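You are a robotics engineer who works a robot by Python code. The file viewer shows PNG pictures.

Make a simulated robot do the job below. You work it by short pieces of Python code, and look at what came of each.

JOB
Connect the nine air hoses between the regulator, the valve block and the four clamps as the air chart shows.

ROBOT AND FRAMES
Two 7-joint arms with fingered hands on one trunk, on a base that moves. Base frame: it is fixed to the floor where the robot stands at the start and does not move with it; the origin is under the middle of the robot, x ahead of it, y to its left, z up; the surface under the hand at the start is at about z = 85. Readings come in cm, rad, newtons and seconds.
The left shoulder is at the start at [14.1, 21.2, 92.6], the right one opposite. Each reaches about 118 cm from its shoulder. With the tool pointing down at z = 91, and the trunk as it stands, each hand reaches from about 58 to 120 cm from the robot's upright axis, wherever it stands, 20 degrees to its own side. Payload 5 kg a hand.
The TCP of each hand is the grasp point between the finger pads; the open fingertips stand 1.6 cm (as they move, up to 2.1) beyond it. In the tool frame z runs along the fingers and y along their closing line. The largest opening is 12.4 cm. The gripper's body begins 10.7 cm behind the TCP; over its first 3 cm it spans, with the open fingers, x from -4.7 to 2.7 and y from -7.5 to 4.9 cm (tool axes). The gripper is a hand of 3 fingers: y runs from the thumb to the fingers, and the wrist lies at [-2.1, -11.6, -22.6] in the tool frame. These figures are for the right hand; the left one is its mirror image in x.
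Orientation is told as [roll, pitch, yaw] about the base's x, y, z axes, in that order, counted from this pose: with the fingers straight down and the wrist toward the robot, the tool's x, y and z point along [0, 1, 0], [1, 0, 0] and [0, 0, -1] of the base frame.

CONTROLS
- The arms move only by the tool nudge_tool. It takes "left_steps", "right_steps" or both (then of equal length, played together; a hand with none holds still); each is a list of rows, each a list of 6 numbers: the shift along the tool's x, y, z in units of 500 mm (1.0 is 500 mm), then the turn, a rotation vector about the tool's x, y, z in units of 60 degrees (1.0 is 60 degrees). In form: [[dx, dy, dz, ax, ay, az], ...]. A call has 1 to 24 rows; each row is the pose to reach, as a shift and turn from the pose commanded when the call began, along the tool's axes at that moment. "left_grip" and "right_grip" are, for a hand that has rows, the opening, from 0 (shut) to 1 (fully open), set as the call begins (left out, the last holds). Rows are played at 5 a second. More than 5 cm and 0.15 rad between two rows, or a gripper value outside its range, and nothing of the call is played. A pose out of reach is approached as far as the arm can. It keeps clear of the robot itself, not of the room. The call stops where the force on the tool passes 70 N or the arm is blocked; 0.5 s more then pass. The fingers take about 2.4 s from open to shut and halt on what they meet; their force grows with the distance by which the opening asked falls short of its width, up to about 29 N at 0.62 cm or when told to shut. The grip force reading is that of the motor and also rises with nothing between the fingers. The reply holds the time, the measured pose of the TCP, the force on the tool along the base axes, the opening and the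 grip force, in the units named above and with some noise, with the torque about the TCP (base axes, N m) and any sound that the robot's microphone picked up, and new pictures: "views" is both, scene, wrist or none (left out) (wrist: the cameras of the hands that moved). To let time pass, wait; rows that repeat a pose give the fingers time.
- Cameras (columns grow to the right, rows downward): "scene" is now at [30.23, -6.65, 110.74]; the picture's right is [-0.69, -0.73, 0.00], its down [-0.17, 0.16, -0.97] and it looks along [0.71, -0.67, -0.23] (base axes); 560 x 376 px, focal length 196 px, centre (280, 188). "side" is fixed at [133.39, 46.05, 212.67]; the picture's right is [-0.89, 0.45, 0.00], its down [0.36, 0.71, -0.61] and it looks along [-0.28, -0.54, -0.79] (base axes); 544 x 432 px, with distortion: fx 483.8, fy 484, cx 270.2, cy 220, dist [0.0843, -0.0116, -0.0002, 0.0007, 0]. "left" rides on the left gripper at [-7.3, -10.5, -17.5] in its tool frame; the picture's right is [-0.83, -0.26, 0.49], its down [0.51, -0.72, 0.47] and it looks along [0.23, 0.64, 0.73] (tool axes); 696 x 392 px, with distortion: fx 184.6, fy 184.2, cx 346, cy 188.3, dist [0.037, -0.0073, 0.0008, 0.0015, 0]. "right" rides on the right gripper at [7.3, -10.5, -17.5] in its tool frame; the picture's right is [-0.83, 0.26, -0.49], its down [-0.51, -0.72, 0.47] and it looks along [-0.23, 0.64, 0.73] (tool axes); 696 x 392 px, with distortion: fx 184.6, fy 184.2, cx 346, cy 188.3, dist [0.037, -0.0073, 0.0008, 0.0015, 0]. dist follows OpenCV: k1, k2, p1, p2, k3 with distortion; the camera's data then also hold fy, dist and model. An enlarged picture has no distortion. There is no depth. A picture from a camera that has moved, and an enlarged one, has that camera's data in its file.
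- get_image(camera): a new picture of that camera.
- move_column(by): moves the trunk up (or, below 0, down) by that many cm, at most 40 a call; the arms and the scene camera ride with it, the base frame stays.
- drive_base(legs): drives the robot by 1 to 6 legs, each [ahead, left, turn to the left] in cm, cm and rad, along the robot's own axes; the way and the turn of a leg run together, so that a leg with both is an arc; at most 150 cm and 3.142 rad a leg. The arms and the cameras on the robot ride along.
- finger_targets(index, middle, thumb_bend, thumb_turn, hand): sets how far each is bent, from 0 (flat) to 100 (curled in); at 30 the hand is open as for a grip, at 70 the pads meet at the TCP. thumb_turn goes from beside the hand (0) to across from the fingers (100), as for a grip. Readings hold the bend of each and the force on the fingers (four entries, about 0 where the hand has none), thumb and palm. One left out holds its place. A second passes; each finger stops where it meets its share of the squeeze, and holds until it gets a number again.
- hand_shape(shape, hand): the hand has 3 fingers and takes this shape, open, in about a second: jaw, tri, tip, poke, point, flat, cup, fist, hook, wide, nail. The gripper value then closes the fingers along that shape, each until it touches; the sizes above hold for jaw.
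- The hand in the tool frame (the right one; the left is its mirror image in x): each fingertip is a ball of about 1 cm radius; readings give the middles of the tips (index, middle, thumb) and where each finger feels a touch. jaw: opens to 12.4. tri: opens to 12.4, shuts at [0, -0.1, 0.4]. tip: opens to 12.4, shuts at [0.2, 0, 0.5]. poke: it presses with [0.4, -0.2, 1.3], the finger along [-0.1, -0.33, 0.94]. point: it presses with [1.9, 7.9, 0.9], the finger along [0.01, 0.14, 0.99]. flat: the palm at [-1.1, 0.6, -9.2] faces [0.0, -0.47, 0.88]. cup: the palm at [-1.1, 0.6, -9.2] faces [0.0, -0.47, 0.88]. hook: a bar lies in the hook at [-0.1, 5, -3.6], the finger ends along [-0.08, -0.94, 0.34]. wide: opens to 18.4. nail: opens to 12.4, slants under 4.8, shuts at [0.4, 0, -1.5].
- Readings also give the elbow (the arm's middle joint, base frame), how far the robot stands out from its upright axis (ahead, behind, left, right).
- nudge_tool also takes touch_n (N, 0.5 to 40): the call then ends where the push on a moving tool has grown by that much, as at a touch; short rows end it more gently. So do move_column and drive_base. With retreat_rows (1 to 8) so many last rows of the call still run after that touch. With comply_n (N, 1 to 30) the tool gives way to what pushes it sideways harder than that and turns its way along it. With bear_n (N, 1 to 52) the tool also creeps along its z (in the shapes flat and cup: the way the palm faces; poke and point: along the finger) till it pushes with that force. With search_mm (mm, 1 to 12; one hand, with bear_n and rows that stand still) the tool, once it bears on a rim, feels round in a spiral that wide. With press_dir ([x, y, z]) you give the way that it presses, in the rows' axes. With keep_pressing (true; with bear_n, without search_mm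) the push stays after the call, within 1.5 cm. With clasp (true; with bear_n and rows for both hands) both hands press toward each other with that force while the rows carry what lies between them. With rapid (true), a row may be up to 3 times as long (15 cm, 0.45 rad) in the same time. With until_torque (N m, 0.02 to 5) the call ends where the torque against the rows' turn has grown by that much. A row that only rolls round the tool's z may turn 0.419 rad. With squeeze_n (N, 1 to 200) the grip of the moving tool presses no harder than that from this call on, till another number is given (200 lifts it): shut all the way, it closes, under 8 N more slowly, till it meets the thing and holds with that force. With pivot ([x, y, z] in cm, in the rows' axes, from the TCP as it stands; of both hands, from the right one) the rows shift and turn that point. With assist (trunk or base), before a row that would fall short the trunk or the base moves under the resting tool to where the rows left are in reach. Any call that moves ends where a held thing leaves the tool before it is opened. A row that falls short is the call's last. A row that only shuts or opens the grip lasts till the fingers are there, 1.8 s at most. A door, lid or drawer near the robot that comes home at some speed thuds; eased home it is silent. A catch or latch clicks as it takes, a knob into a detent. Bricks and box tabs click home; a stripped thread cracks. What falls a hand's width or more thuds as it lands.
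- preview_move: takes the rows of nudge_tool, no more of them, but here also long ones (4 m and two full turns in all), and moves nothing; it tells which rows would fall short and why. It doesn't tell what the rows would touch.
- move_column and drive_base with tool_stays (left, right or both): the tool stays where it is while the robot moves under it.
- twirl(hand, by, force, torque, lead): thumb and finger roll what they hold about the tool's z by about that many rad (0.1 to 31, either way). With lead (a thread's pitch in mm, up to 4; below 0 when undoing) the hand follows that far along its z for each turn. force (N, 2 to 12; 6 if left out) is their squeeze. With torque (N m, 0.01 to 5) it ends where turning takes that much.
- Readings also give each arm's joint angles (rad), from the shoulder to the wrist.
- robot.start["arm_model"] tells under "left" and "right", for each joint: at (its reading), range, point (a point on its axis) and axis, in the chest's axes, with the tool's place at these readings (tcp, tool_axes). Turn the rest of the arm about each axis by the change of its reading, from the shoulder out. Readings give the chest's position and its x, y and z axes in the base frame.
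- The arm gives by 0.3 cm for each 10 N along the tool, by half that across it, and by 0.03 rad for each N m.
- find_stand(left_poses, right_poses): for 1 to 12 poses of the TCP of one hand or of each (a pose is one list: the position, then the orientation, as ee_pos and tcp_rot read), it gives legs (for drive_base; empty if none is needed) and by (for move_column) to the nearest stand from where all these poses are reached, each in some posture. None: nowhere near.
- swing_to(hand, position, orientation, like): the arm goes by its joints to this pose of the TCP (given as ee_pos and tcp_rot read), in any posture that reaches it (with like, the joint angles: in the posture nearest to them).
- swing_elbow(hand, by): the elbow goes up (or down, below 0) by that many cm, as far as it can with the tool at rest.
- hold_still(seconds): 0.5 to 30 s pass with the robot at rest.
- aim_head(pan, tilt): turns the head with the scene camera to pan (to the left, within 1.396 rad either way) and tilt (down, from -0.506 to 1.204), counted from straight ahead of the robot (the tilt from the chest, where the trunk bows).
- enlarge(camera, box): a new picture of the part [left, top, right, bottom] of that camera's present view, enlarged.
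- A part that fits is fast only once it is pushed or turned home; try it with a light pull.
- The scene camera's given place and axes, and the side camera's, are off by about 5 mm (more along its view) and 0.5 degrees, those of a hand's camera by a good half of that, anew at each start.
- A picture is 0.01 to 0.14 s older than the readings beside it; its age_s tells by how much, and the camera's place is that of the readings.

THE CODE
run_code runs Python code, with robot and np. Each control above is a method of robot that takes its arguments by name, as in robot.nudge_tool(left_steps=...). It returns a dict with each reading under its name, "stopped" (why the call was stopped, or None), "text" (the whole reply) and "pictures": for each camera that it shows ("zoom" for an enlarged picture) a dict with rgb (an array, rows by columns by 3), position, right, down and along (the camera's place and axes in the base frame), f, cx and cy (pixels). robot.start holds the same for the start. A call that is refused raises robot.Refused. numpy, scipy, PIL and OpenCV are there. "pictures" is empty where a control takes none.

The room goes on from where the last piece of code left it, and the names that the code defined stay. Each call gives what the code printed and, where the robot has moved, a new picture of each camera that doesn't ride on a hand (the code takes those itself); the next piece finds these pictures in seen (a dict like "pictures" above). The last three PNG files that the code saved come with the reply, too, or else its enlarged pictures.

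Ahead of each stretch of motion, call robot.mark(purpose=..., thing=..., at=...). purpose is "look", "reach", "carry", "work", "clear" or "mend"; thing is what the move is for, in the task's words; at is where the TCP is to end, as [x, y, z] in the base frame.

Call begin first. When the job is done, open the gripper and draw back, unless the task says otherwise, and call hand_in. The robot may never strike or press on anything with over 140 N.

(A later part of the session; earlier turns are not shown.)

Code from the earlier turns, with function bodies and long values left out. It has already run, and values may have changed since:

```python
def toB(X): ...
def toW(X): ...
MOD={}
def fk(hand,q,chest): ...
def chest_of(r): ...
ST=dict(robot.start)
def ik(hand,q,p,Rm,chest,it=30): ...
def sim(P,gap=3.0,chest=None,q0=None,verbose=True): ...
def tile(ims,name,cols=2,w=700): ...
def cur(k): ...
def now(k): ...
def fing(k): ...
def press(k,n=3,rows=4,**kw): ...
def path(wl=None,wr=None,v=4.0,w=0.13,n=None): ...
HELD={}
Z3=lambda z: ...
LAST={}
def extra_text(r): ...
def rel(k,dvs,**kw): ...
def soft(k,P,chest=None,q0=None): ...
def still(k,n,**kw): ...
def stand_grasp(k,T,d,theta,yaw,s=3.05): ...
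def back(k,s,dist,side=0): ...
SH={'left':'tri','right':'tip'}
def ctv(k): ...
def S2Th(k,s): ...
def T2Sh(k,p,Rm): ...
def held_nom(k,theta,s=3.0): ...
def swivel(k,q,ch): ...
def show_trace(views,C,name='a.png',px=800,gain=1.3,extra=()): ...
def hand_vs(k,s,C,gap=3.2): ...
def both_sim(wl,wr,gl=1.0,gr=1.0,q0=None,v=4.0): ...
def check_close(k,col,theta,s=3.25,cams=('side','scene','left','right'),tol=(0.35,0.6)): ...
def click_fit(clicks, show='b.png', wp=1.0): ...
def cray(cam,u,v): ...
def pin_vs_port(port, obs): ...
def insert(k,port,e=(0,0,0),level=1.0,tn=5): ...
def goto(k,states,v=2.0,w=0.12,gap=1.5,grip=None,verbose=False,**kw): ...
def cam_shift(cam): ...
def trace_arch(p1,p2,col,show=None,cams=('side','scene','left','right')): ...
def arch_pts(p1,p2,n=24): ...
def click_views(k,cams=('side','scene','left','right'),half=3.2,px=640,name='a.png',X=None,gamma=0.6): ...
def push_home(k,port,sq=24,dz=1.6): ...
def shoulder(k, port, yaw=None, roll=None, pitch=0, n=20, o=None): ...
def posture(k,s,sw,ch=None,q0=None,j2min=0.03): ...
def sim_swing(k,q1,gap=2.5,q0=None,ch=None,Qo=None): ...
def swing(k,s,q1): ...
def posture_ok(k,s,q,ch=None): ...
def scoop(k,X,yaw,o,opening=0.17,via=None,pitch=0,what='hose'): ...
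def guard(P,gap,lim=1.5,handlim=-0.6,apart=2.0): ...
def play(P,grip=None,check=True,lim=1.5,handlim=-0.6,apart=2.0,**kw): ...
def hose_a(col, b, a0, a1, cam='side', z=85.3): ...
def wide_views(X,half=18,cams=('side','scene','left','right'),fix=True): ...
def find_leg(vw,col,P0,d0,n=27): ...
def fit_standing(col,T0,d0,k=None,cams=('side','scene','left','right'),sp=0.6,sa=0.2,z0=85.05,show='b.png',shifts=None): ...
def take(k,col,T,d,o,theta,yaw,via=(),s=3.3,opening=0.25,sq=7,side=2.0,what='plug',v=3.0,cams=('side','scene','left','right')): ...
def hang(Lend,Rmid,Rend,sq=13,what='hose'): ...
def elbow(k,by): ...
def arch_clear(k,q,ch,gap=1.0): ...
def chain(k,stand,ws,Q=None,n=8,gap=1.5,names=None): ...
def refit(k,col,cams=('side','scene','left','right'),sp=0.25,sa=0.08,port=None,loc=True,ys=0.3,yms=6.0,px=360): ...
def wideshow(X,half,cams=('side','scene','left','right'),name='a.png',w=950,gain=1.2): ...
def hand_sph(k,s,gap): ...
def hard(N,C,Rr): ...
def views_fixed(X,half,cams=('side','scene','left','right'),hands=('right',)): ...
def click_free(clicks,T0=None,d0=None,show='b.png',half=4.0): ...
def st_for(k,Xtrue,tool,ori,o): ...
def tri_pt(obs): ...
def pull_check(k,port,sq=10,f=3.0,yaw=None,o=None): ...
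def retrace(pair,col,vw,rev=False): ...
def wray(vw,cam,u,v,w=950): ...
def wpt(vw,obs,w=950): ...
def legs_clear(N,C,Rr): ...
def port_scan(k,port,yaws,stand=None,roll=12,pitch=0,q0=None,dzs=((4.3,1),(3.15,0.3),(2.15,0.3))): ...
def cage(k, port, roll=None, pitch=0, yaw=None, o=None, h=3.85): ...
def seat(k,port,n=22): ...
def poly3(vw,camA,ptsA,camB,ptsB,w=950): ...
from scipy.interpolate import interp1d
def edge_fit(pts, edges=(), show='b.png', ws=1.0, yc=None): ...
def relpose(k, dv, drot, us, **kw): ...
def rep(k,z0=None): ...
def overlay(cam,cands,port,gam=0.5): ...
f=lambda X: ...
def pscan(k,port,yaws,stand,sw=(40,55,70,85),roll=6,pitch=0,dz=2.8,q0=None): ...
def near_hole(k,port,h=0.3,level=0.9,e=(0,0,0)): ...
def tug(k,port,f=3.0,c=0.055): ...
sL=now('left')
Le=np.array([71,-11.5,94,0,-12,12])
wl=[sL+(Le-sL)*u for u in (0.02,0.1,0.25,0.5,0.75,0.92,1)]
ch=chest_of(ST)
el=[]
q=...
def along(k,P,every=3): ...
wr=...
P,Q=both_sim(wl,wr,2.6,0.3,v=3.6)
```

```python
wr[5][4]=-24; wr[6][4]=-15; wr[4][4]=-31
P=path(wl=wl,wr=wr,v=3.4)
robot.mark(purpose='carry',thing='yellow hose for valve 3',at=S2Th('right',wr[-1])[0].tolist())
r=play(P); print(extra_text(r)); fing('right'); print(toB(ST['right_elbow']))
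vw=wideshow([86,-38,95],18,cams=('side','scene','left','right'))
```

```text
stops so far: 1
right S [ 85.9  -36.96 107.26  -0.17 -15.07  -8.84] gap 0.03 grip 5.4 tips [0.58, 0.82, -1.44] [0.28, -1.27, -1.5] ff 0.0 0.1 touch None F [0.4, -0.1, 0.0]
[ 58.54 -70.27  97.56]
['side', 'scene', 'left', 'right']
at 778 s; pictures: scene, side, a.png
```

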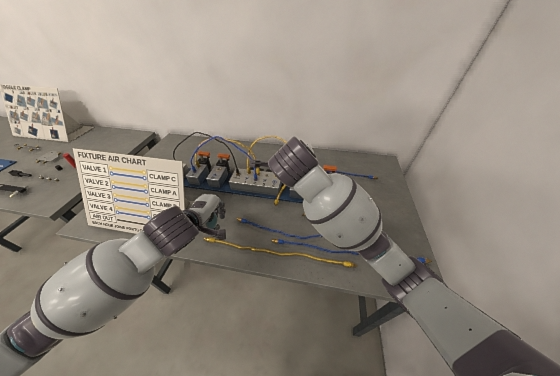

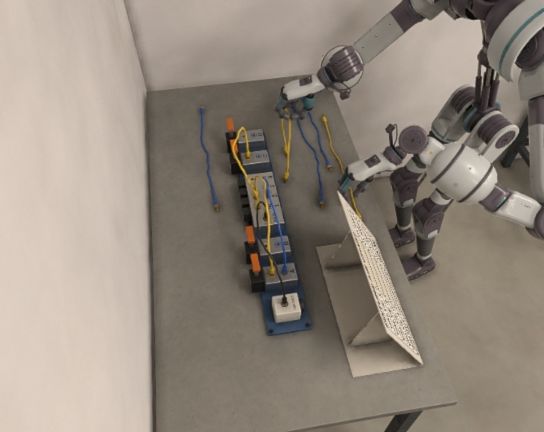

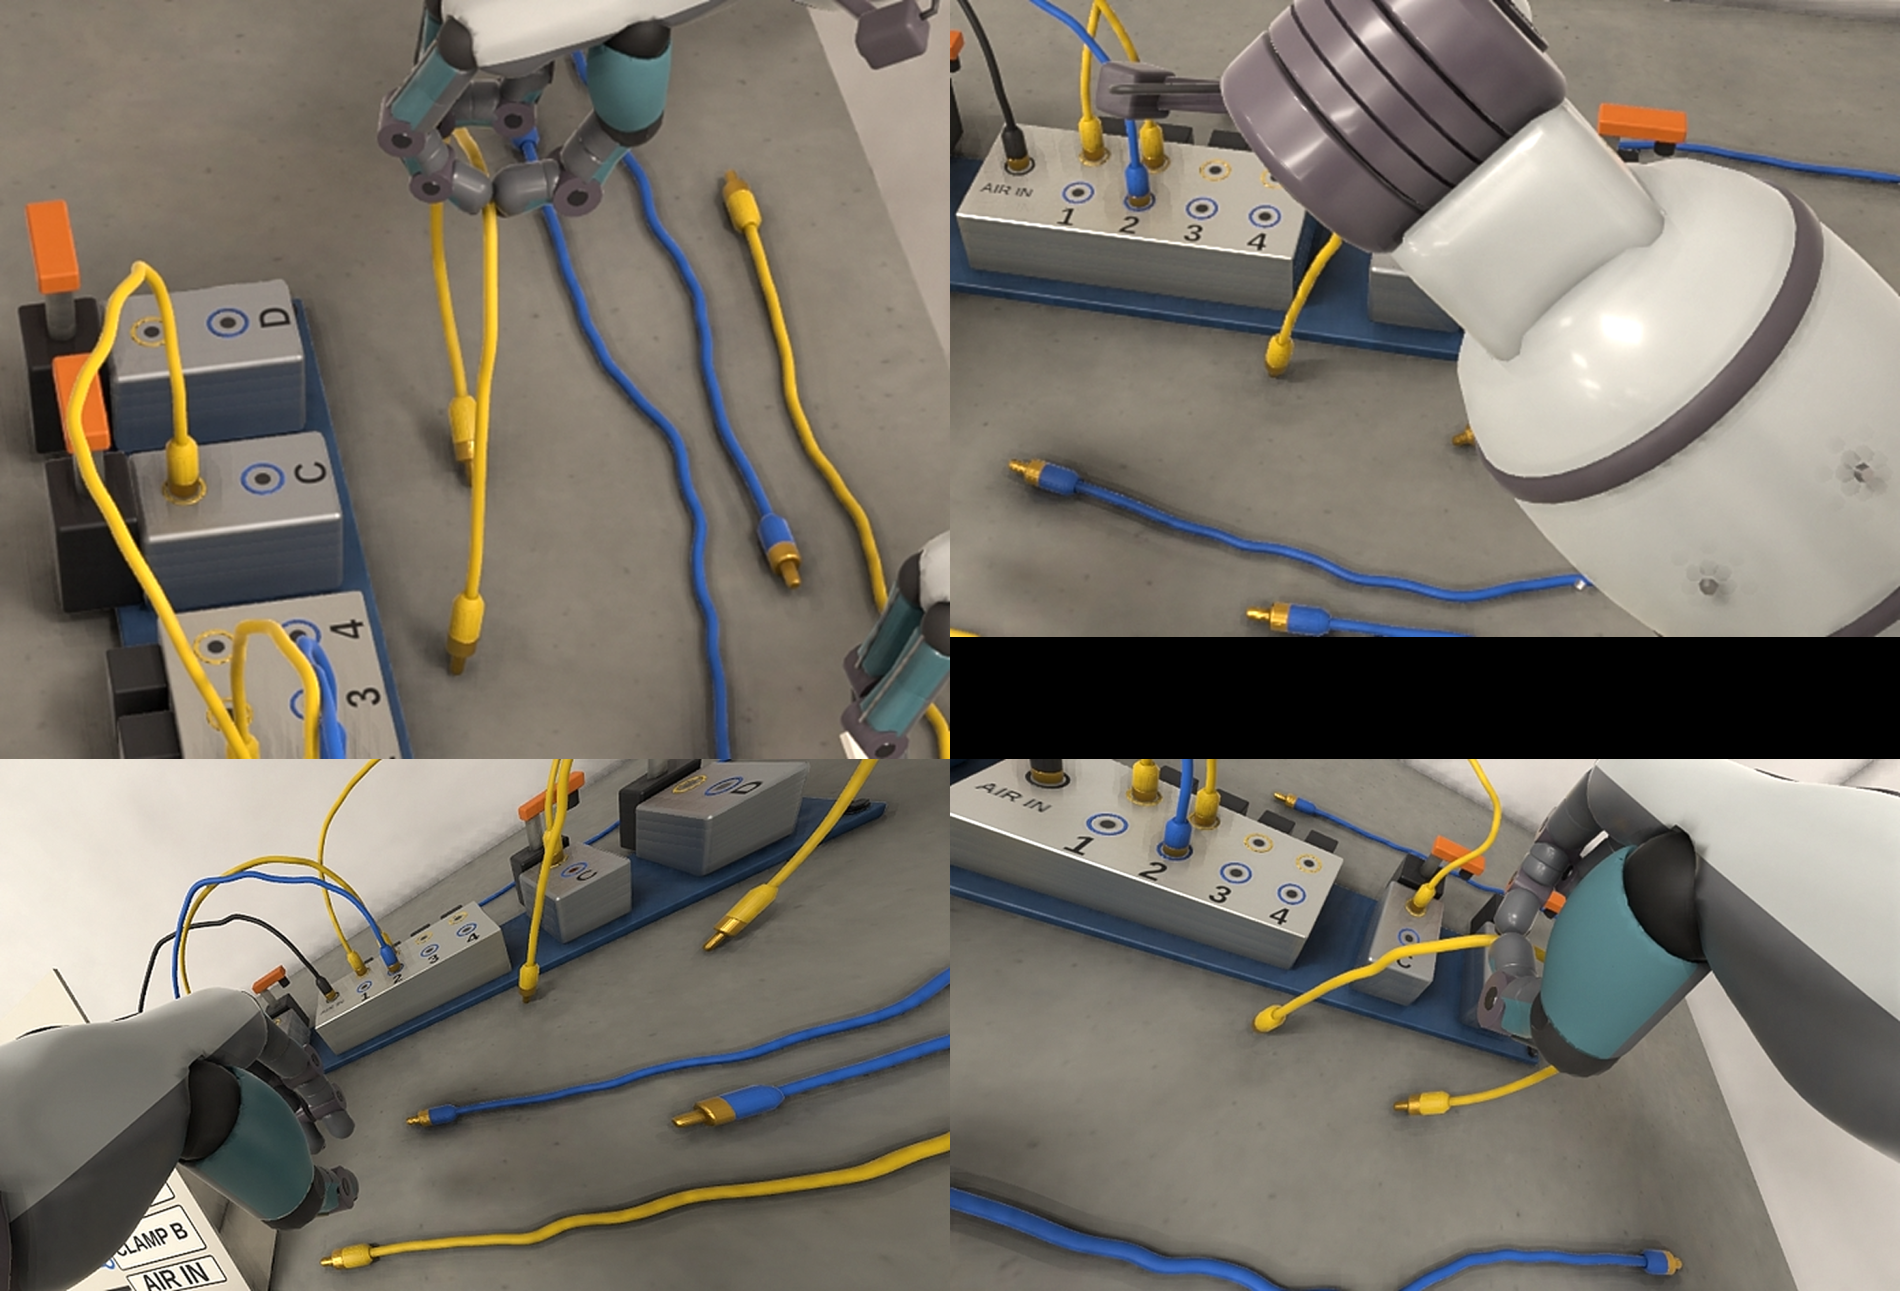

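```python
T=wpt(vw,[('side',456,673),('scene',326,376),('left',527,244)]); H=wpt(vw,[('side',469,594),('scene',333,338),('left',531,204),('right',335,251)])
d=(H-T)/np.linalg.norm(H-T); print(d,np.linalg.norm(H-T))
T,d,oL_=fit_standing('y',T,d,k='left',z0=None); print(oL_)
```

```text
point [ 88.69 -28.48  84.82] miss [0.07, 0.19, 0.22]
point [ 88.09 -29.37  89.41] miss [0.14, 0.09, 0.18, 0.34]
[-0.13 -0.19  0.97] 4.716044870672075
left ports ['Cb', '4b', '3b', '1b'] shift [-0.15 -0.19 -0.02] | vs cmd [-0.21 -0.16 -0.05]
right ports ['Cb', '4y', '4b', '3y', '3b', '1b'] shift [-0.05  0.05  0.03] | vs cmd [-0.11  0.22  0.3 ]
scene ports ['By', 'Bb', '4b', '3y', '3b', '1b'] shift [-0.    0.07  0.  ]
tip [ 88.62 -28.42  85.07] dir [-0.17 -0.19  0.97] elev 75.2 az -132.3 | side 0.41/0.82 scene 0.29/0.69 left 0.55/0.82 right 0.40/0.62
[-0.21 -0.16 -0.05]
at 778 s; pictures: b.png
```

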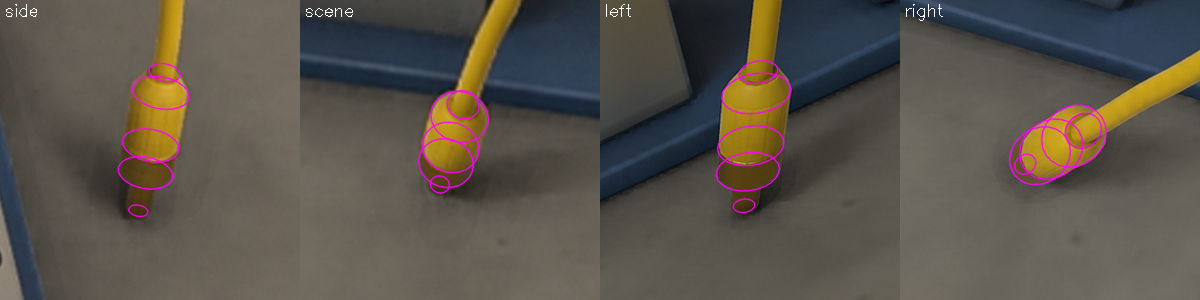

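```python
T=np.array([88.62,-28.42,85.03]); oL=np.array([-0.15,-0.18,-0.05])
for th,yaw in ((80,5),(80,15),(77,5),(77,15)):
    g=stand_grasp('left',T-oL,d,th,yaw,s=3.45); print(th,yaw,np.round(g,1))
    P=path(wl=[np.array([80,-17.5,94.5,-2,-12,yaw]),back('left',g,3.5,2.0),g],v=3.0); sim(P,gap={'left':2.6,'right':0.3})
```

```text
80 5 [ 88.2 -28.9  88.4   0.3 -10.6   3.1]
 sim left N 11 | near 1.5 mmid valve 10 | chart 8.5 mprox 0 | ikerr 0.00 lim 0.14 q [ 0.77  0.42 -0.81  1.94  0.09 -1.34  0.78] elbow [40.2   0.02 95.86]
 arms apart 0.8 wr2 cam 7
80 15 [ 88.2 -28.9  88.4  -1.7 -12.3  13.2]
 sim left N 11 | near 1.4 imid valve 10 | chart 8.4 mprox 0 | ikerr 0.00 lim 0.13 q [ 0.74  0.38 -0.8   1.94 -0.05 -1.41  0.92] elbow [39.81 -2.21 94.5 ]
 arms apart 0.5 wr2 cam 7
77 5 [ 88.2 -28.9  88.4  -2.7 -10.6   3.1]
 sim left N 11 | near 1.5 mmid valve 10 | chart 8.5 mprox 0 | ikerr 0.00 lim 0.14 q [ 0.75  0.43 -0.78  1.94  0.13 -1.3   0.78] elbow [39.49  0.42 95.71]
 arms apart 1.8 wr2 cam 7
77 15 [ 88.2 -28.9  88.4  -4.7 -12.3  13.2]
 sim left N 11 | near 1.5 imid valve 10 | chart 8.4 mprox 0 | ikerr 0.00 lim 0.13 q [ 0.72  0.39 -0.78  1.95 -0.02 -1.37  0.93] elbow [38.93 -1.82 94.26]
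 arms apart 1.2 wr2 cam 7
at 778 s; pictures: none, as the robot has not moved
```

```python
def take2(k,col,T,d,o,theta,yaw,via=(),other=None,s=3.45,opening=0.21,sq=11,side=2.0,what='plug',v=3.0,cams=('side','scene','left','right'),dry=False):
    g=stand_grasp(k,np.array(T)-o,d,theta,yaw,s=s); print('grasp',np.round(g,1)); ws=list(via)+[back(k,g,3.5,side),g]
    kw={'wl' if k=='left' else 'wr':ws}; ko='right' if k=='left' else 'left'
    if other is not None:
        so=cur(ko); other=np.array(other,float); kw['wr' if k=='left' else 'wl']=[so+(other-so)*u for u in ([0.85]+[1.0]*len(ws))[:len(ws)]]
    P=path(**kw,v=v); sim(P,gap={k:12.4*opening,ko:0.3}); soft(k,P)
    if dry: return
    robot.mark(purpose='reach',thing=what,at=S2Th(k,g)[0].tolist())
    r=play(P,grip={k:opening}); fing(k)
    held_nom(k,theta,s); ims=refit(k,col,cams=cams,ys=1.0,yms=10); tile(ims,'a.png',cols=4,w=400)
def shut(k,s=3.45,sq=11,zt=85.03):
    # trim to the last fit (its pin standing on the table), then close
    T1,d1,pose=LAST[k]; c=toB(pose[0]+pose[1]@ctv(k))
    if zt is not None: T1=T1+d1*(zt-T1[2])/d1[2]
    mv=T1+s*d1-c; mt=pose[1].T@toW(mv); print('off (tool)',mt)
    if abs(mt[0])>0.25 or abs(mt[1])>0.4 or abs(mt[2])>0.13:
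        if np.abs(mv).max()>1.2: print('NOT CLOSED'); return False
        r=rel(k,[mv*0.6,mv])
    dt=pose[1].T@toW(d1); HELD[k]=(ctv(k)-s*dt,dt)
    r=still(k,2,**{k+'_grip':0.0},squeeze_n=sq); rep(k); ff=ST[k+'_finger forces']; return min(ff[0],ff[1],ff[4])>0.8
Ro=cur('right')+np.array([0,0,0,11,0,6])
take2('left','y',T,d,oL,79,7,via=[np.array([80,-17.5,94.5,-2,-12,8])],other=Ro,dry=True)
```

```text
grasp [ 88.2 -28.9  88.4  -1.1 -11.    5.1]
 sim left N 11 | near 1.5 imid valve 10 | chart 8.5 mprox 0 | ikerr 0.00 lim 0.14 q [ 0.76  0.42 -0.8   1.94  0.08 -1.34  0.81] elbow [39.84 -0.29 95.5 ]
 sim right N 11 | near 3.7 el2 table 2 | chart 28.5 cam 0 | ikerr 0.00 lim 0.10 q [ 0.78  0.38 -0.6   2.23  0.03 -1.69  0.96] elbow [ 55.   -74.1   95.89]
 arms apart 4.2 cam thenar 8
  arches left 7.6 mPIP 2b-Ab 7
at 778 s; pictures: none, as the robot has not moved
```

```python
take2('left','y',T,d,oL,79,7,via=[np.array([80,-17.5,94.5,-2,-12,8])],other=Ro,what='yellow plug for valve 3')
```

```text
grasp [ 88.2 -28.9  88.4  -1.1 -11.    5.1]
 sim left N 11 | near 1.5 imid valve 10 | chart 8.5 mprox 0 | ikerr 0.00 lim 0.14 q [ 0.76  0.42 -0.8   1.94  0.08 -1.34  0.81] elbow [39.84 -0.29 95.5 ]
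 sim right N 11 | near 3.7 el2 table 2 | chart 28.5 cam 0 | ikerr 0.00 lim 0.10 q [ 0.78  0.38 -0.6   2.23  0.03 -1.69  0.96] elbow [ 55.   -74.1   95.89]
 arms apart 4.2 cam thenar 8
  arches left 7.6 mPIP 2b-Ab 7
left S [ 88.35 -28.81  88.38  -1.15 -11.12   4.86] gap 2.63 grip 0.1 tips [-1.22, 2.21, 0.47] [-0.03, -2.42, 0.27] ff 0.1 0.2 touch None F [-0.1, 0.5, -1.4]
left ports ['Db', 'Cb'] shift [-0.07 -0.28 -0.17] | vs cmd [-0.07 -0.11 -0.18]
left tip [ 87.93 -28.86  85.07] dir [-0.15 -0.16  0.98] elev 77.6 az -133.3 | side 0.31/0.72 left 0.35/0.57
   in hand: theta 80.7 yawmis 1.8 pinch at 3.09 offset [-0.29 -0.67  0.03] | moved [-0.78 -0.51  0.16]
at 780 s; pictures: scene, side, a.png
```

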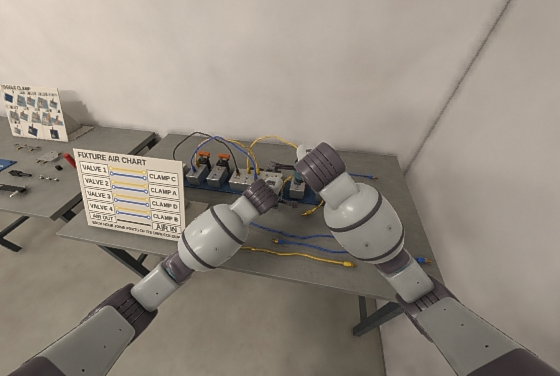

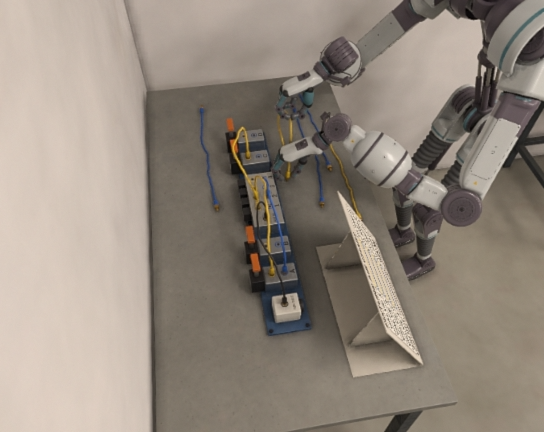

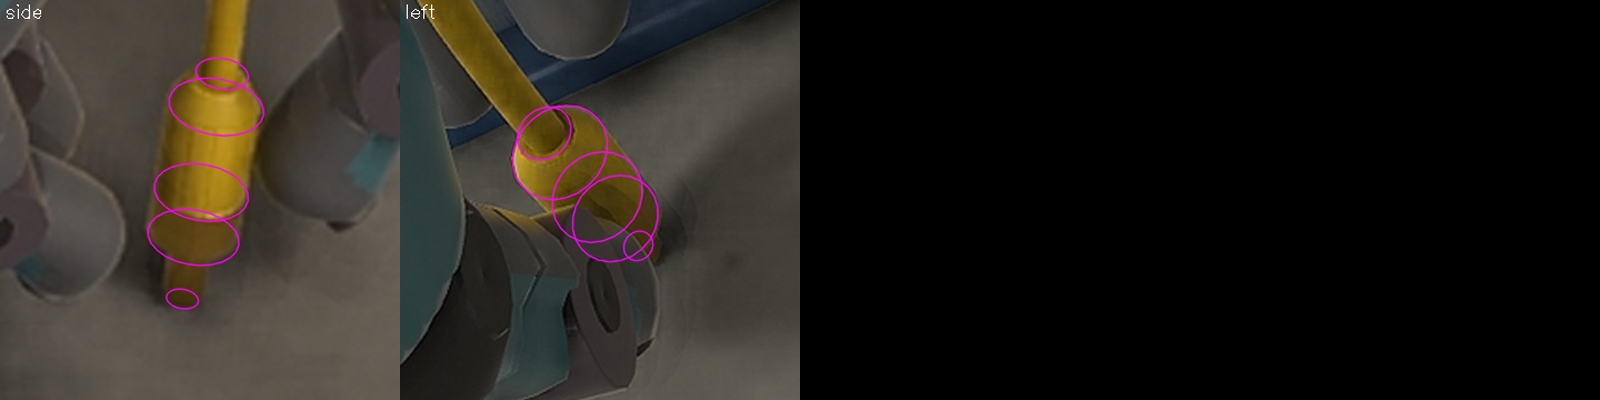

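```python
ok=shut('left',s=3.45,sq=11); print(ok)
click_views('left',cams=('side','scene','left','right'))
```

```text
off (tool) [-0.34 -0.66 -0.29]
  > stops so far: 1
  > stops so far: 1
left S [ 87.61 -29.2   88.49  -1.15 -11.23   4.86] gap 0.16 grip 7.8 tips [-1.24, 0.98, 0.53] [0.19, -1.39, 0.3] ff 4.8 7.2 touch [[-0.69, 0.63, 0.5], [0.57, 0.5, 0.8], [-0.12, -0.54, 0.36]] F [-0.09, 0.06, 0.25]
   sank -88.49 F [-0.1   0.03  0.25] M [ 0.01 -0.01  0.02] [4.8, 3.5, 0.0, 0.0, 7.2, 0.0] [[-1.24, 0.98, 0.53], [1.24, 1.04, 0.51], [0.19, -1.39, 0.3]]
True
left ports ['Db', 'Cb'] shift [-0.1  -0.21 -0.18] | vs cmd [-0.16 -0.2  -0.04]
right ports ['Cb', '4y', '3y', '3b', '1b'] shift [-0.04  0.18 -0.02] | vs cmd [-0.39  0.23  0.36]
scene ports ['By', 'Bb', '4y', '3y', '1b'] shift [ 0.    0.08 -0.01]
['side', 'scene', 'left', 'right']
at 783 s; pictures: scene, side, a.png
```

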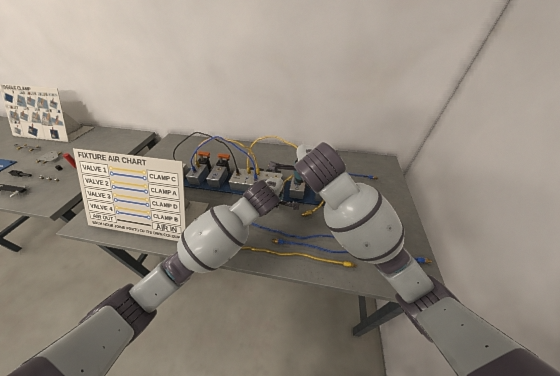

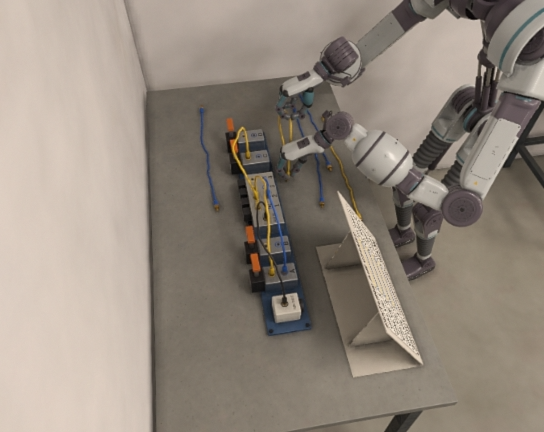

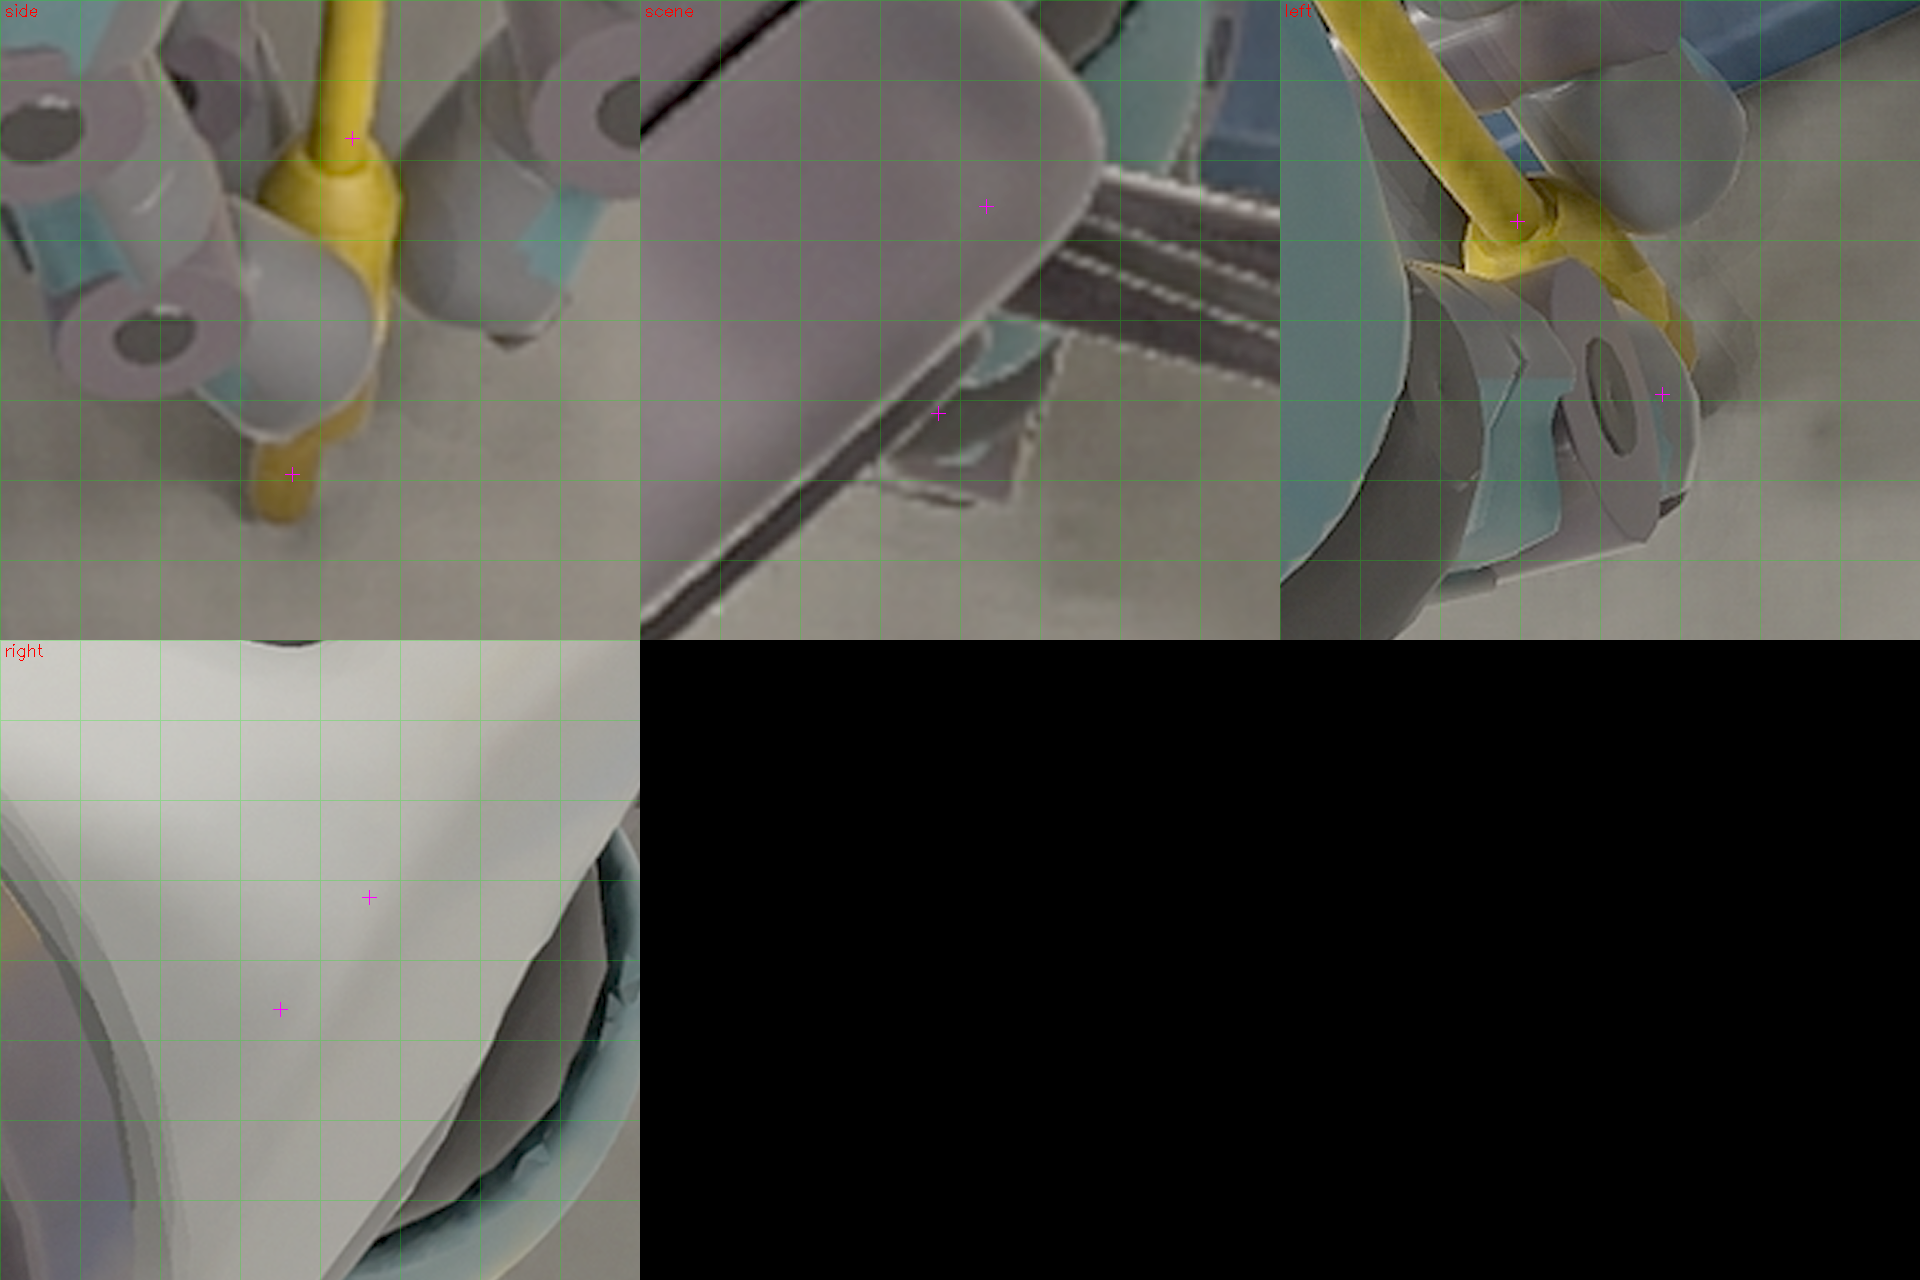

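```python
sL=now('left'); sR=now('right'); print(sL,sR)
Lend=np.array([90.5,-22.5,121.5,3,-17,8]); Rmid=sR+np.array([0,-4.5,5.5,-6,-6,-3]); Rend=np.array([85.5,-53,102,4,-15,-7])
L1=sL+np.array([0.8,1.5,9,0,0,0]); L1[3:]+=0.25*(Lend[3:]-sL[3:])
P,Q=both_sim([L1],[Rmid],0.5,0.3,v=2.5)
L2=(L1+Lend)/2+np.array([0,2.5,0,0,0,0]); R2=Rend.copy(); R2[2]=Rmid[2]; R2[1]=Rend[1]+1.0; R2[3:]=(Rmid[3:]+Rend[3:])/2
P,Q=both_sim([L1,L2,Lend],[Rmid,R2,Rend],0.5,3.5,v=2.5); along('right',P,3)
```

```text
[ 87.61 -29.2   88.49  -1.15 -11.23   4.86] [ 85.63 -36.87 107.31  10.89 -14.67  -2.82]
 sim left N 5 | near 2.9 imid valve 0 | chart 12.7 fa19 0 | ikerr 0.00 lim 0.47 q [ 0.84  0.42 -0.76  2.04  0.13 -1.49  0.78] elbow [43.11  0.57 97.87]
 sim right N 5 | near 3.9 el2 table 0 | chart 33.5 cam 0 | ikerr 0.00 lim 0.16 q [ 0.85  0.42 -0.6   2.31 -0.05 -1.84  0.91] elbow [ 57.8  -75.27  98.47]
 arms apart 3.2 wr1 cam 4
  arches left 8.6 mPIP 2b-Ab 2
  arches right 11.9 PIP 1y-Cy 0
 sim left N 16 | near 2.9 imid valve 0 | chart 12.5 fa33 13 | ikerr 0.00 lim 0.19 q [ 1.19  0.39 -0.62  2.08  0.31 -1.82  0.68] elbow [ 54.2    1.72 109.05]
 sim right N 16 | near -0.3 el1 wallR 14 | chart 33.3 cam 0 | ikerr 0.00 lim 0.14 q [ 0.56  0.62 -0.41  2.31  0.07 -1.61  0.92] elbow [ 47.01 -86.41  96.74]
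 arms apart 3.0 wr1 cam 4
  arches left 8.7 mPIP 2b-Ab 3
  arches right 11.8 PIP 1y-Cy 0
0 [ 86 -37 108  10 -16  -3] el [ 55 -74  96] sw 34 j4 0.28
3 [ 86 -40 112   5 -20  -6] el [ 58 -75  98] sw 36 j6 0.17
6 [ 86 -46 113   5 -20  -6] el [ 56 -79  99] sw 38 j4 0.16
9 [ 86 -52 113   4 -18  -6] el [ 54 -84  99] sw 39 j4 0.14
12 [ 86 -53 108   4 -16  -7] el [ 51 -85  98] sw 40 j4 0.16
15 [ 86 -53 102   4 -15  -7] el [ 47 -86  97] sw 41 j4 0.21
at 783 s; pictures: none, as the robot has not moved
```

```python
Lend=np.array([90.5,-20.5,121.5,3,-17,8]); Rmid=sR+np.array([0.5,-3.5,5.5,-4,-6,-3])
for Rend in (np.array([87,-49,101,1,-13,-17]),np.array([88,-48,100,0,-12,-20])):
    L2=(L1+Lend)/2+np.array([0,3,0,0,0,0]); R2=Rend.copy(); R2[2]=Rmid[2]; R2[1]=Rend[1]+0.5; R2[3:]=(Rmid[3:]+Rend[3:])/2+np.array([0,-3,0])
    P,Q=both_sim([L1,L2,Lend],[Rmid,R2,Rend],0.5,3.5,v=2.5); along('right',P,3)
```

```text
sim left N 16 | near 2.9 imid valve 0 | chart 12.3 fa19 8 | ikerr 0.00 lim 0.21 q [ 1.18  0.43 -0.6   2.09  0.33 -1.8   0.67] elbow [ 53.26   3.2  109.19]
 sim right N 16 | near 3.9 el2 table 0 | chart 33.4 cam 0 | ikerr 0.00 lim 0.13 q [ 0.69  0.49 -0.56  2.2  -0.11 -1.82  1.01] elbow [ 51.75 -79.68  95.82]
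 arms apart 2.2 wr1 cam 5
  arches left 8.5 mtip 2b-Ab 7
  arches right 11.8 PIP 1y-Cy 0
0 [ 86 -37 108  11 -16  -3] el [ 55 -74  96] sw 34 j4 0.28
3 [ 86 -40 113   8 -20  -5] el [ 58 -74  98] sw 36 j6 0.21
6 [ 87 -44 113   5 -20  -8] el [ 57 -77  99] sw 37 j6 0.17
9 [ 87 -48 112   3 -19 -11] el [ 56 -79  99] sw 38 j6 0.14
12 [ 87 -49 107   2 -16 -14] el [ 54 -80  98] sw 38 j6 0.14
15 [ 87 -49 101   1 -13 -17] el [ 52 -80  96] sw 38 j6 0.18
 sim left N 18 | near 2.8 imid valve 0 | chart 12.3 fa19 9 | ikerr 0.00 lim 0.21 q [ 1.18  0.43 -0.6   2.09  0.34 -1.8   0.67] elbow [ 53.26   3.2  109.19]
 sim right N 18 | near 3.9 el2 table 0 | chart 33.4 cam 0 | ikerr 0.00 lim 0.11 q [ 0.72  0.45 -0.58  2.14 -0.14 -1.86  1.03] elbow [ 52.8  -77.66  95.65]
 arms apart 2.1 wr1 cam 6
  arches left 8.5 mtip 2b-Ab 8
  arches right 11.8 PIP 1y-Cy 0
0 [ 86 -37 108  11 -16  -3] el [ 55 -74  96] sw 34 j4 0.28
3 [ 86 -39 112   8 -20  -5] el [ 57 -74  98] sw 35 j6 0.22
6 [ 87 -42 113   6 -20  -7] el [ 58 -76  98] sw 37 j6 0.18
9 [ 88 -46 112   4 -20 -10] el [ 57 -78  99] sw 38 j6 0.16
12 [ 88 -47 111   2 -18 -14] el [ 57 -78  99] sw 38 j6 0.11
15 [ 88 -48 103   1 -14 -18] el [ 54 -78  96] sw 37 j6 0.13
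17 [ 88 -48 100   0 -12 -20] el [ 53 -78  96] sw 37 j6 0.15
at 783 s; pictures: none, as the robot has not moved
```

```python
Rend=np.array([87.5,-48.5,100.5,1,-12.5,-18]); L1=sL+np.array([0.8,2.5,11,-4,-1,0])
L2=(L1+Lend)/2+np.array([0,3.5,0,-4,0,0]); R2=Rend.copy(); R2[2]=Rmid[2]; R2[1]=Rend[1]+0.5; R2[3:]=(Rmid[3:]+Rend[3:])/2+np.array([2,-3,2])
P,Q=both_sim([L1,L2,Lend],[Rmid,R2,Rend],0.5,3.5,v=2.5)
robot.mark(purpose='carry',thing='yellow hose for valve 3',at=S2Th('left',Lend)[0].tolist())
r=play(path(wl=[L1],wr=[Rmid],v=2.5)); fing('left')
r=play(path(wl=[L2,Lend],wr=[R2,Rend],v=2.5),grip={'right':0.28}); print(extra_text(r)); rep('left'); print(toB(ST['right_elbow']))
vw=wideshow([86,-38,100],22,cams=('side','scene','left','right'))
```

```text
sim left N 19 | near 2.8 imid valve 0 | chart 11.7 fa19 8 | ikerr 0.00 lim 0.22 q [ 1.2   0.45 -0.63  2.09  0.36 -1.79  0.71] elbow [ 53.16   4.31 110.2 ]
 sim right N 19 | near 3.9 el2 table 0 | chart 33.3 cam 0 | ikerr 0.00 lim 0.17 q [ 0.7   0.47 -0.56  2.18 -0.12 -1.83  1.02] elbow [ 52.04 -78.84  95.64]
 arms apart 3.6 wr1 cam 5
  arches left 8.3 mPIP 2b-Ab 4
  arches right 11.7 PIP 1y-Cy 0
left S [ 88.35 -26.8   99.58  -4.93 -11.97   5.03] gap 0.23 grip 11.2 tips [-1.34, 0.9, 0.47] [-0.04, -1.26, 0.31] ff 9.4 9.8 touch [[-0.72, 0.59, 0.45], [0.61, 0.54, 0.9], [0.02, -0.48, 0.41]] F [0.2, -0.5, -0.7]
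stops so far: 1
left S [ 90.52 -20.54 121.7    2.98 -16.9    8.24] gap 0.12 grip 11.1 tips [-1.32, 0.86, 0.5] [-0.01, -1.44, 0.38] ff 9.2 10.3 touch [[-0.7, 0.55, 0.39], [0.64, 0.55, 0.87], [0.03, -0.59, 0.37]] F [-0.8, -0.3, -1.3]
   sank -121.70 F [-0.68 -0.52 -1.3 ] M [ 0.01 -0.04  0.  ] [9.2, 7.4, 0.0, 0.0, 10.3, 0.1] [[-1.32, 0.86, 0.5], [1.19, 0.9, 0.5], [-0.01, -1.44, 0.38]]
[ 52.52 -79.    95.84]
['side', 'scene', 'left', 'right']
at 789 s; pictures: scene, side, a.png
```

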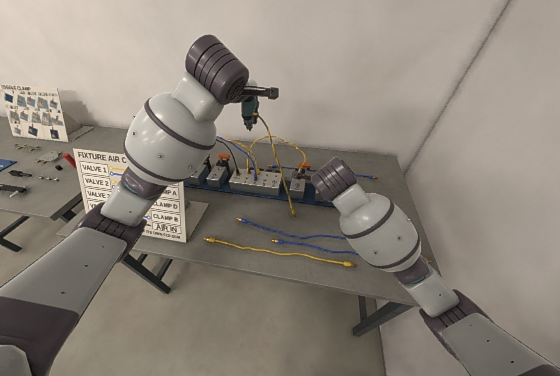

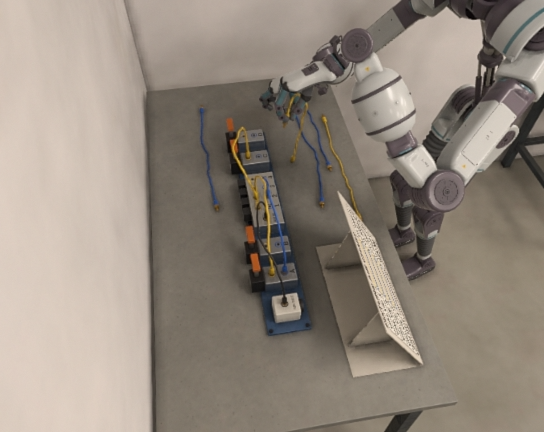

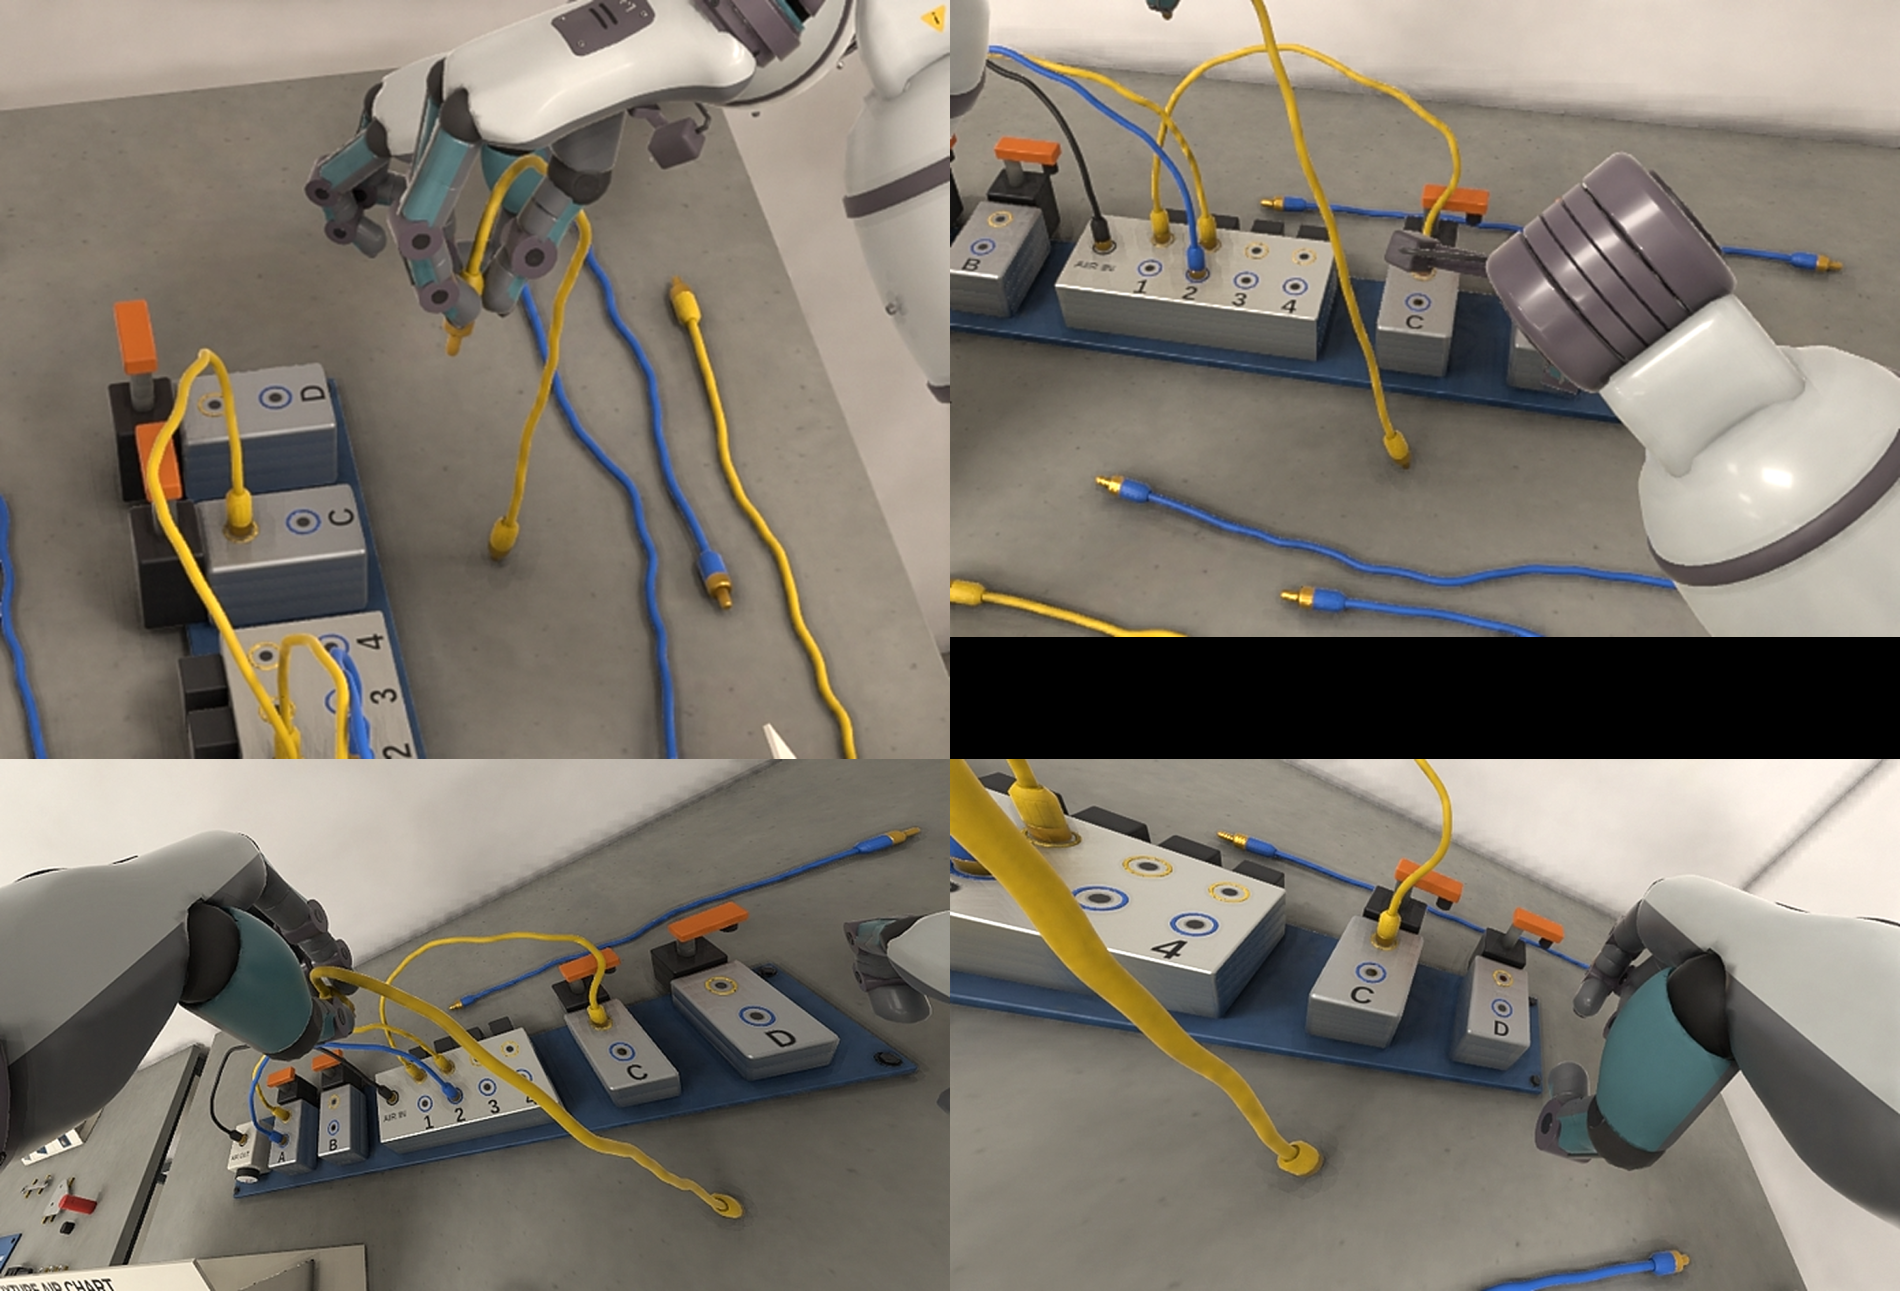

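```python
T=wpt(vw,[('side',497,562),('scene',456,467)]); H=wpt(vw,[('side',509,520),('scene',441,432),('right',340,397),('left',722,443)])
d=(H-T)/np.linalg.norm(H-T); print(d,np.linalg.norm(H-T))
T,d,oR=fit_standing('y',T,d,k='right',z0=None); print(oR)
Hs=poly3(vw,'side',[(509,520),(520,470),(535,410),(555,340),(572,280),(585,235)],'scene',[(441,432),(428,380),(405,320),(380,220),(350,150),(328,70),(308,0)]); print(np.round(Hs,1))
```

```text
point [ 84.37 -37.63  84.84] miss [0.1, 0.1]
point [ 83.88 -36.42  89.54] miss [0.09, 0.13, 0.18, 0.04]
[-0.1   0.25  0.96] 4.870810257082879
left ports [] shift [0. 0. 0.] | vs cmd [-0.09 -0.13  0.06]
right ports ['Dy', 'Db', 'Cb', '4y', '4b', '3y', '3b'] shift [ 0.01  0.1  -0.04] | vs cmd [-0.06  0.07  0.35]
scene ports ['Cb', 'By', 'Bb', '4y', '4b', '3y', '3b', '1b'] shift [-0.01  0.07 -0.  ]
tip [ 84.49 -37.42  85.18] dir [-0.18  0.16  0.97] elev 76.0 az 137.0 | side 0.24/0.72 scene 0.11/0.69 left 0.29/0.62 right 0.37/0.62
[-0.06  0.07  0.35]
[[ 84.  -36.4  89.6   0. ]
 [ 83.7 -35.4  94.6   0. ]
 [ 83.4 -33.7 100.8   0. ]
 [ 82.8 -32.6 106.9   0. ]
 [ 82.4 -31.6 111.9   0. ]
 [ 82.2 -30.3 116.    0. ]]
at 789 s; pictures: b.png
```

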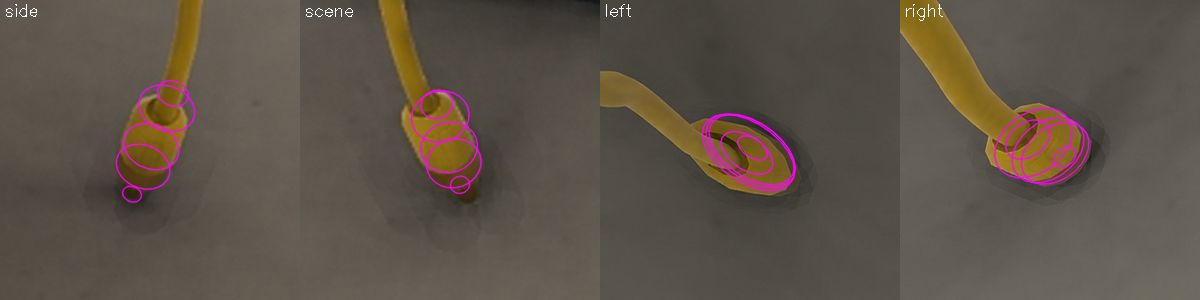

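```python
T,d,oR=fit_standing('y',[84.37,-37.8,85.05],[-0.11,0.31,0.944],k='right',cams=('side','scene','right'),sp=0.12,sa=0.04)
Cv=interp1d(np.arange(len(Hs)),Hs[:,:3],axis=0)(np.linspace(0,len(Hs)-1,50))[3:]
SHo=SH['right']; SH['right']='tri'; oR=np.array([0,0.1,0.1])
for th,yaw in ((79,-20),(79,-10),(76,-15)):
    g=stand_grasp('right',T-oR,d,th,yaw,s=3.45); print(th,yaw,np.round(g,1),hand_vs('right',g,Cv,2.6))
    take2('right','y',T,d,oR,th,yaw,via=[np.array([85.5,-44.5,95,-2,-10,yaw+2])],dry=True)
SH['right']=SHo
```

```text
right ports ['Dy', 'Db', 'Cb', '4y', '4b', '3y', '3b'] shift [ 0.01  0.1  -0.04] | vs cmd [-0.06  0.07  0.35]
scene ports ['Cb', 'By', 'Bb', '4y', '4b', '3y', '3b', '1b'] shift [-0.01  0.07 -0.  ]
tip [ 84.38 -37.69  85.03] dir [-0.1   0.31  0.95] elev 71.2 az 107.4 | side 0.29/0.69 scene 0.28/0.72 right 0.50/0.69
79 -20 [ 84.1 -36.7  88.2  -4.4 -10.9 -17. ] (-1.0, 'palm1')
grasp [ 84.1 -36.7  88.2  -4.4 -10.9 -17. ]
 sim right N 8 | near 2.6 mtip table 7 | chart 22.0 cam 7 | ikerr 0.00 lim 0.08 q [ 0.7   0.29 -0.82  1.97 -0.33 -1.85  1.12] elbow [ 51.1  -69.78  92.54]
 arms apart 14.0 fa14 wr1 5
  arches right 11.9 PIP 1y-Cy 7
79 -10 [ 84.1 -36.7  88.2  -6.   -8.2  -7.5] (-1.1, 'palm1')
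grasp [ 84.1 -36.7  88.2  -6.   -8.2  -7.5]
 sim right N 8 | near 2.6 mtip table 7 | chart 23.8 cam 7 | ikerr 0.00 lim 0.16 q [ 0.7   0.33 -0.81  2.   -0.21 -1.78  1.01] elbow [ 51.46 -71.71  93.11]
 arms apart 15.1 fa14 wr2 5
  arches right 11.9 PIP 1y-Cy 7
76 -15 [ 84.1 -36.7  88.2  -2.3  -9.5 -12.2] (-0.6, 'palm1')
grasp [ 84.1 -36.7  88.2  -2.3  -9.5 -12.2]
 sim right N 8 | near 2.6 mtip table 7 | chart 23.9 cam 7 | ikerr 0.00 lim 0.16 q [ 0.67  0.32 -0.79  2.01 -0.26 -1.77  1.08] elbow [ 50.38 -71.51  92.47]
 arms apart 15.6 fa19 cam 4
  arches right 11.9 PIP 1y-Cy 7
at 789 s; pictures: b.png
```

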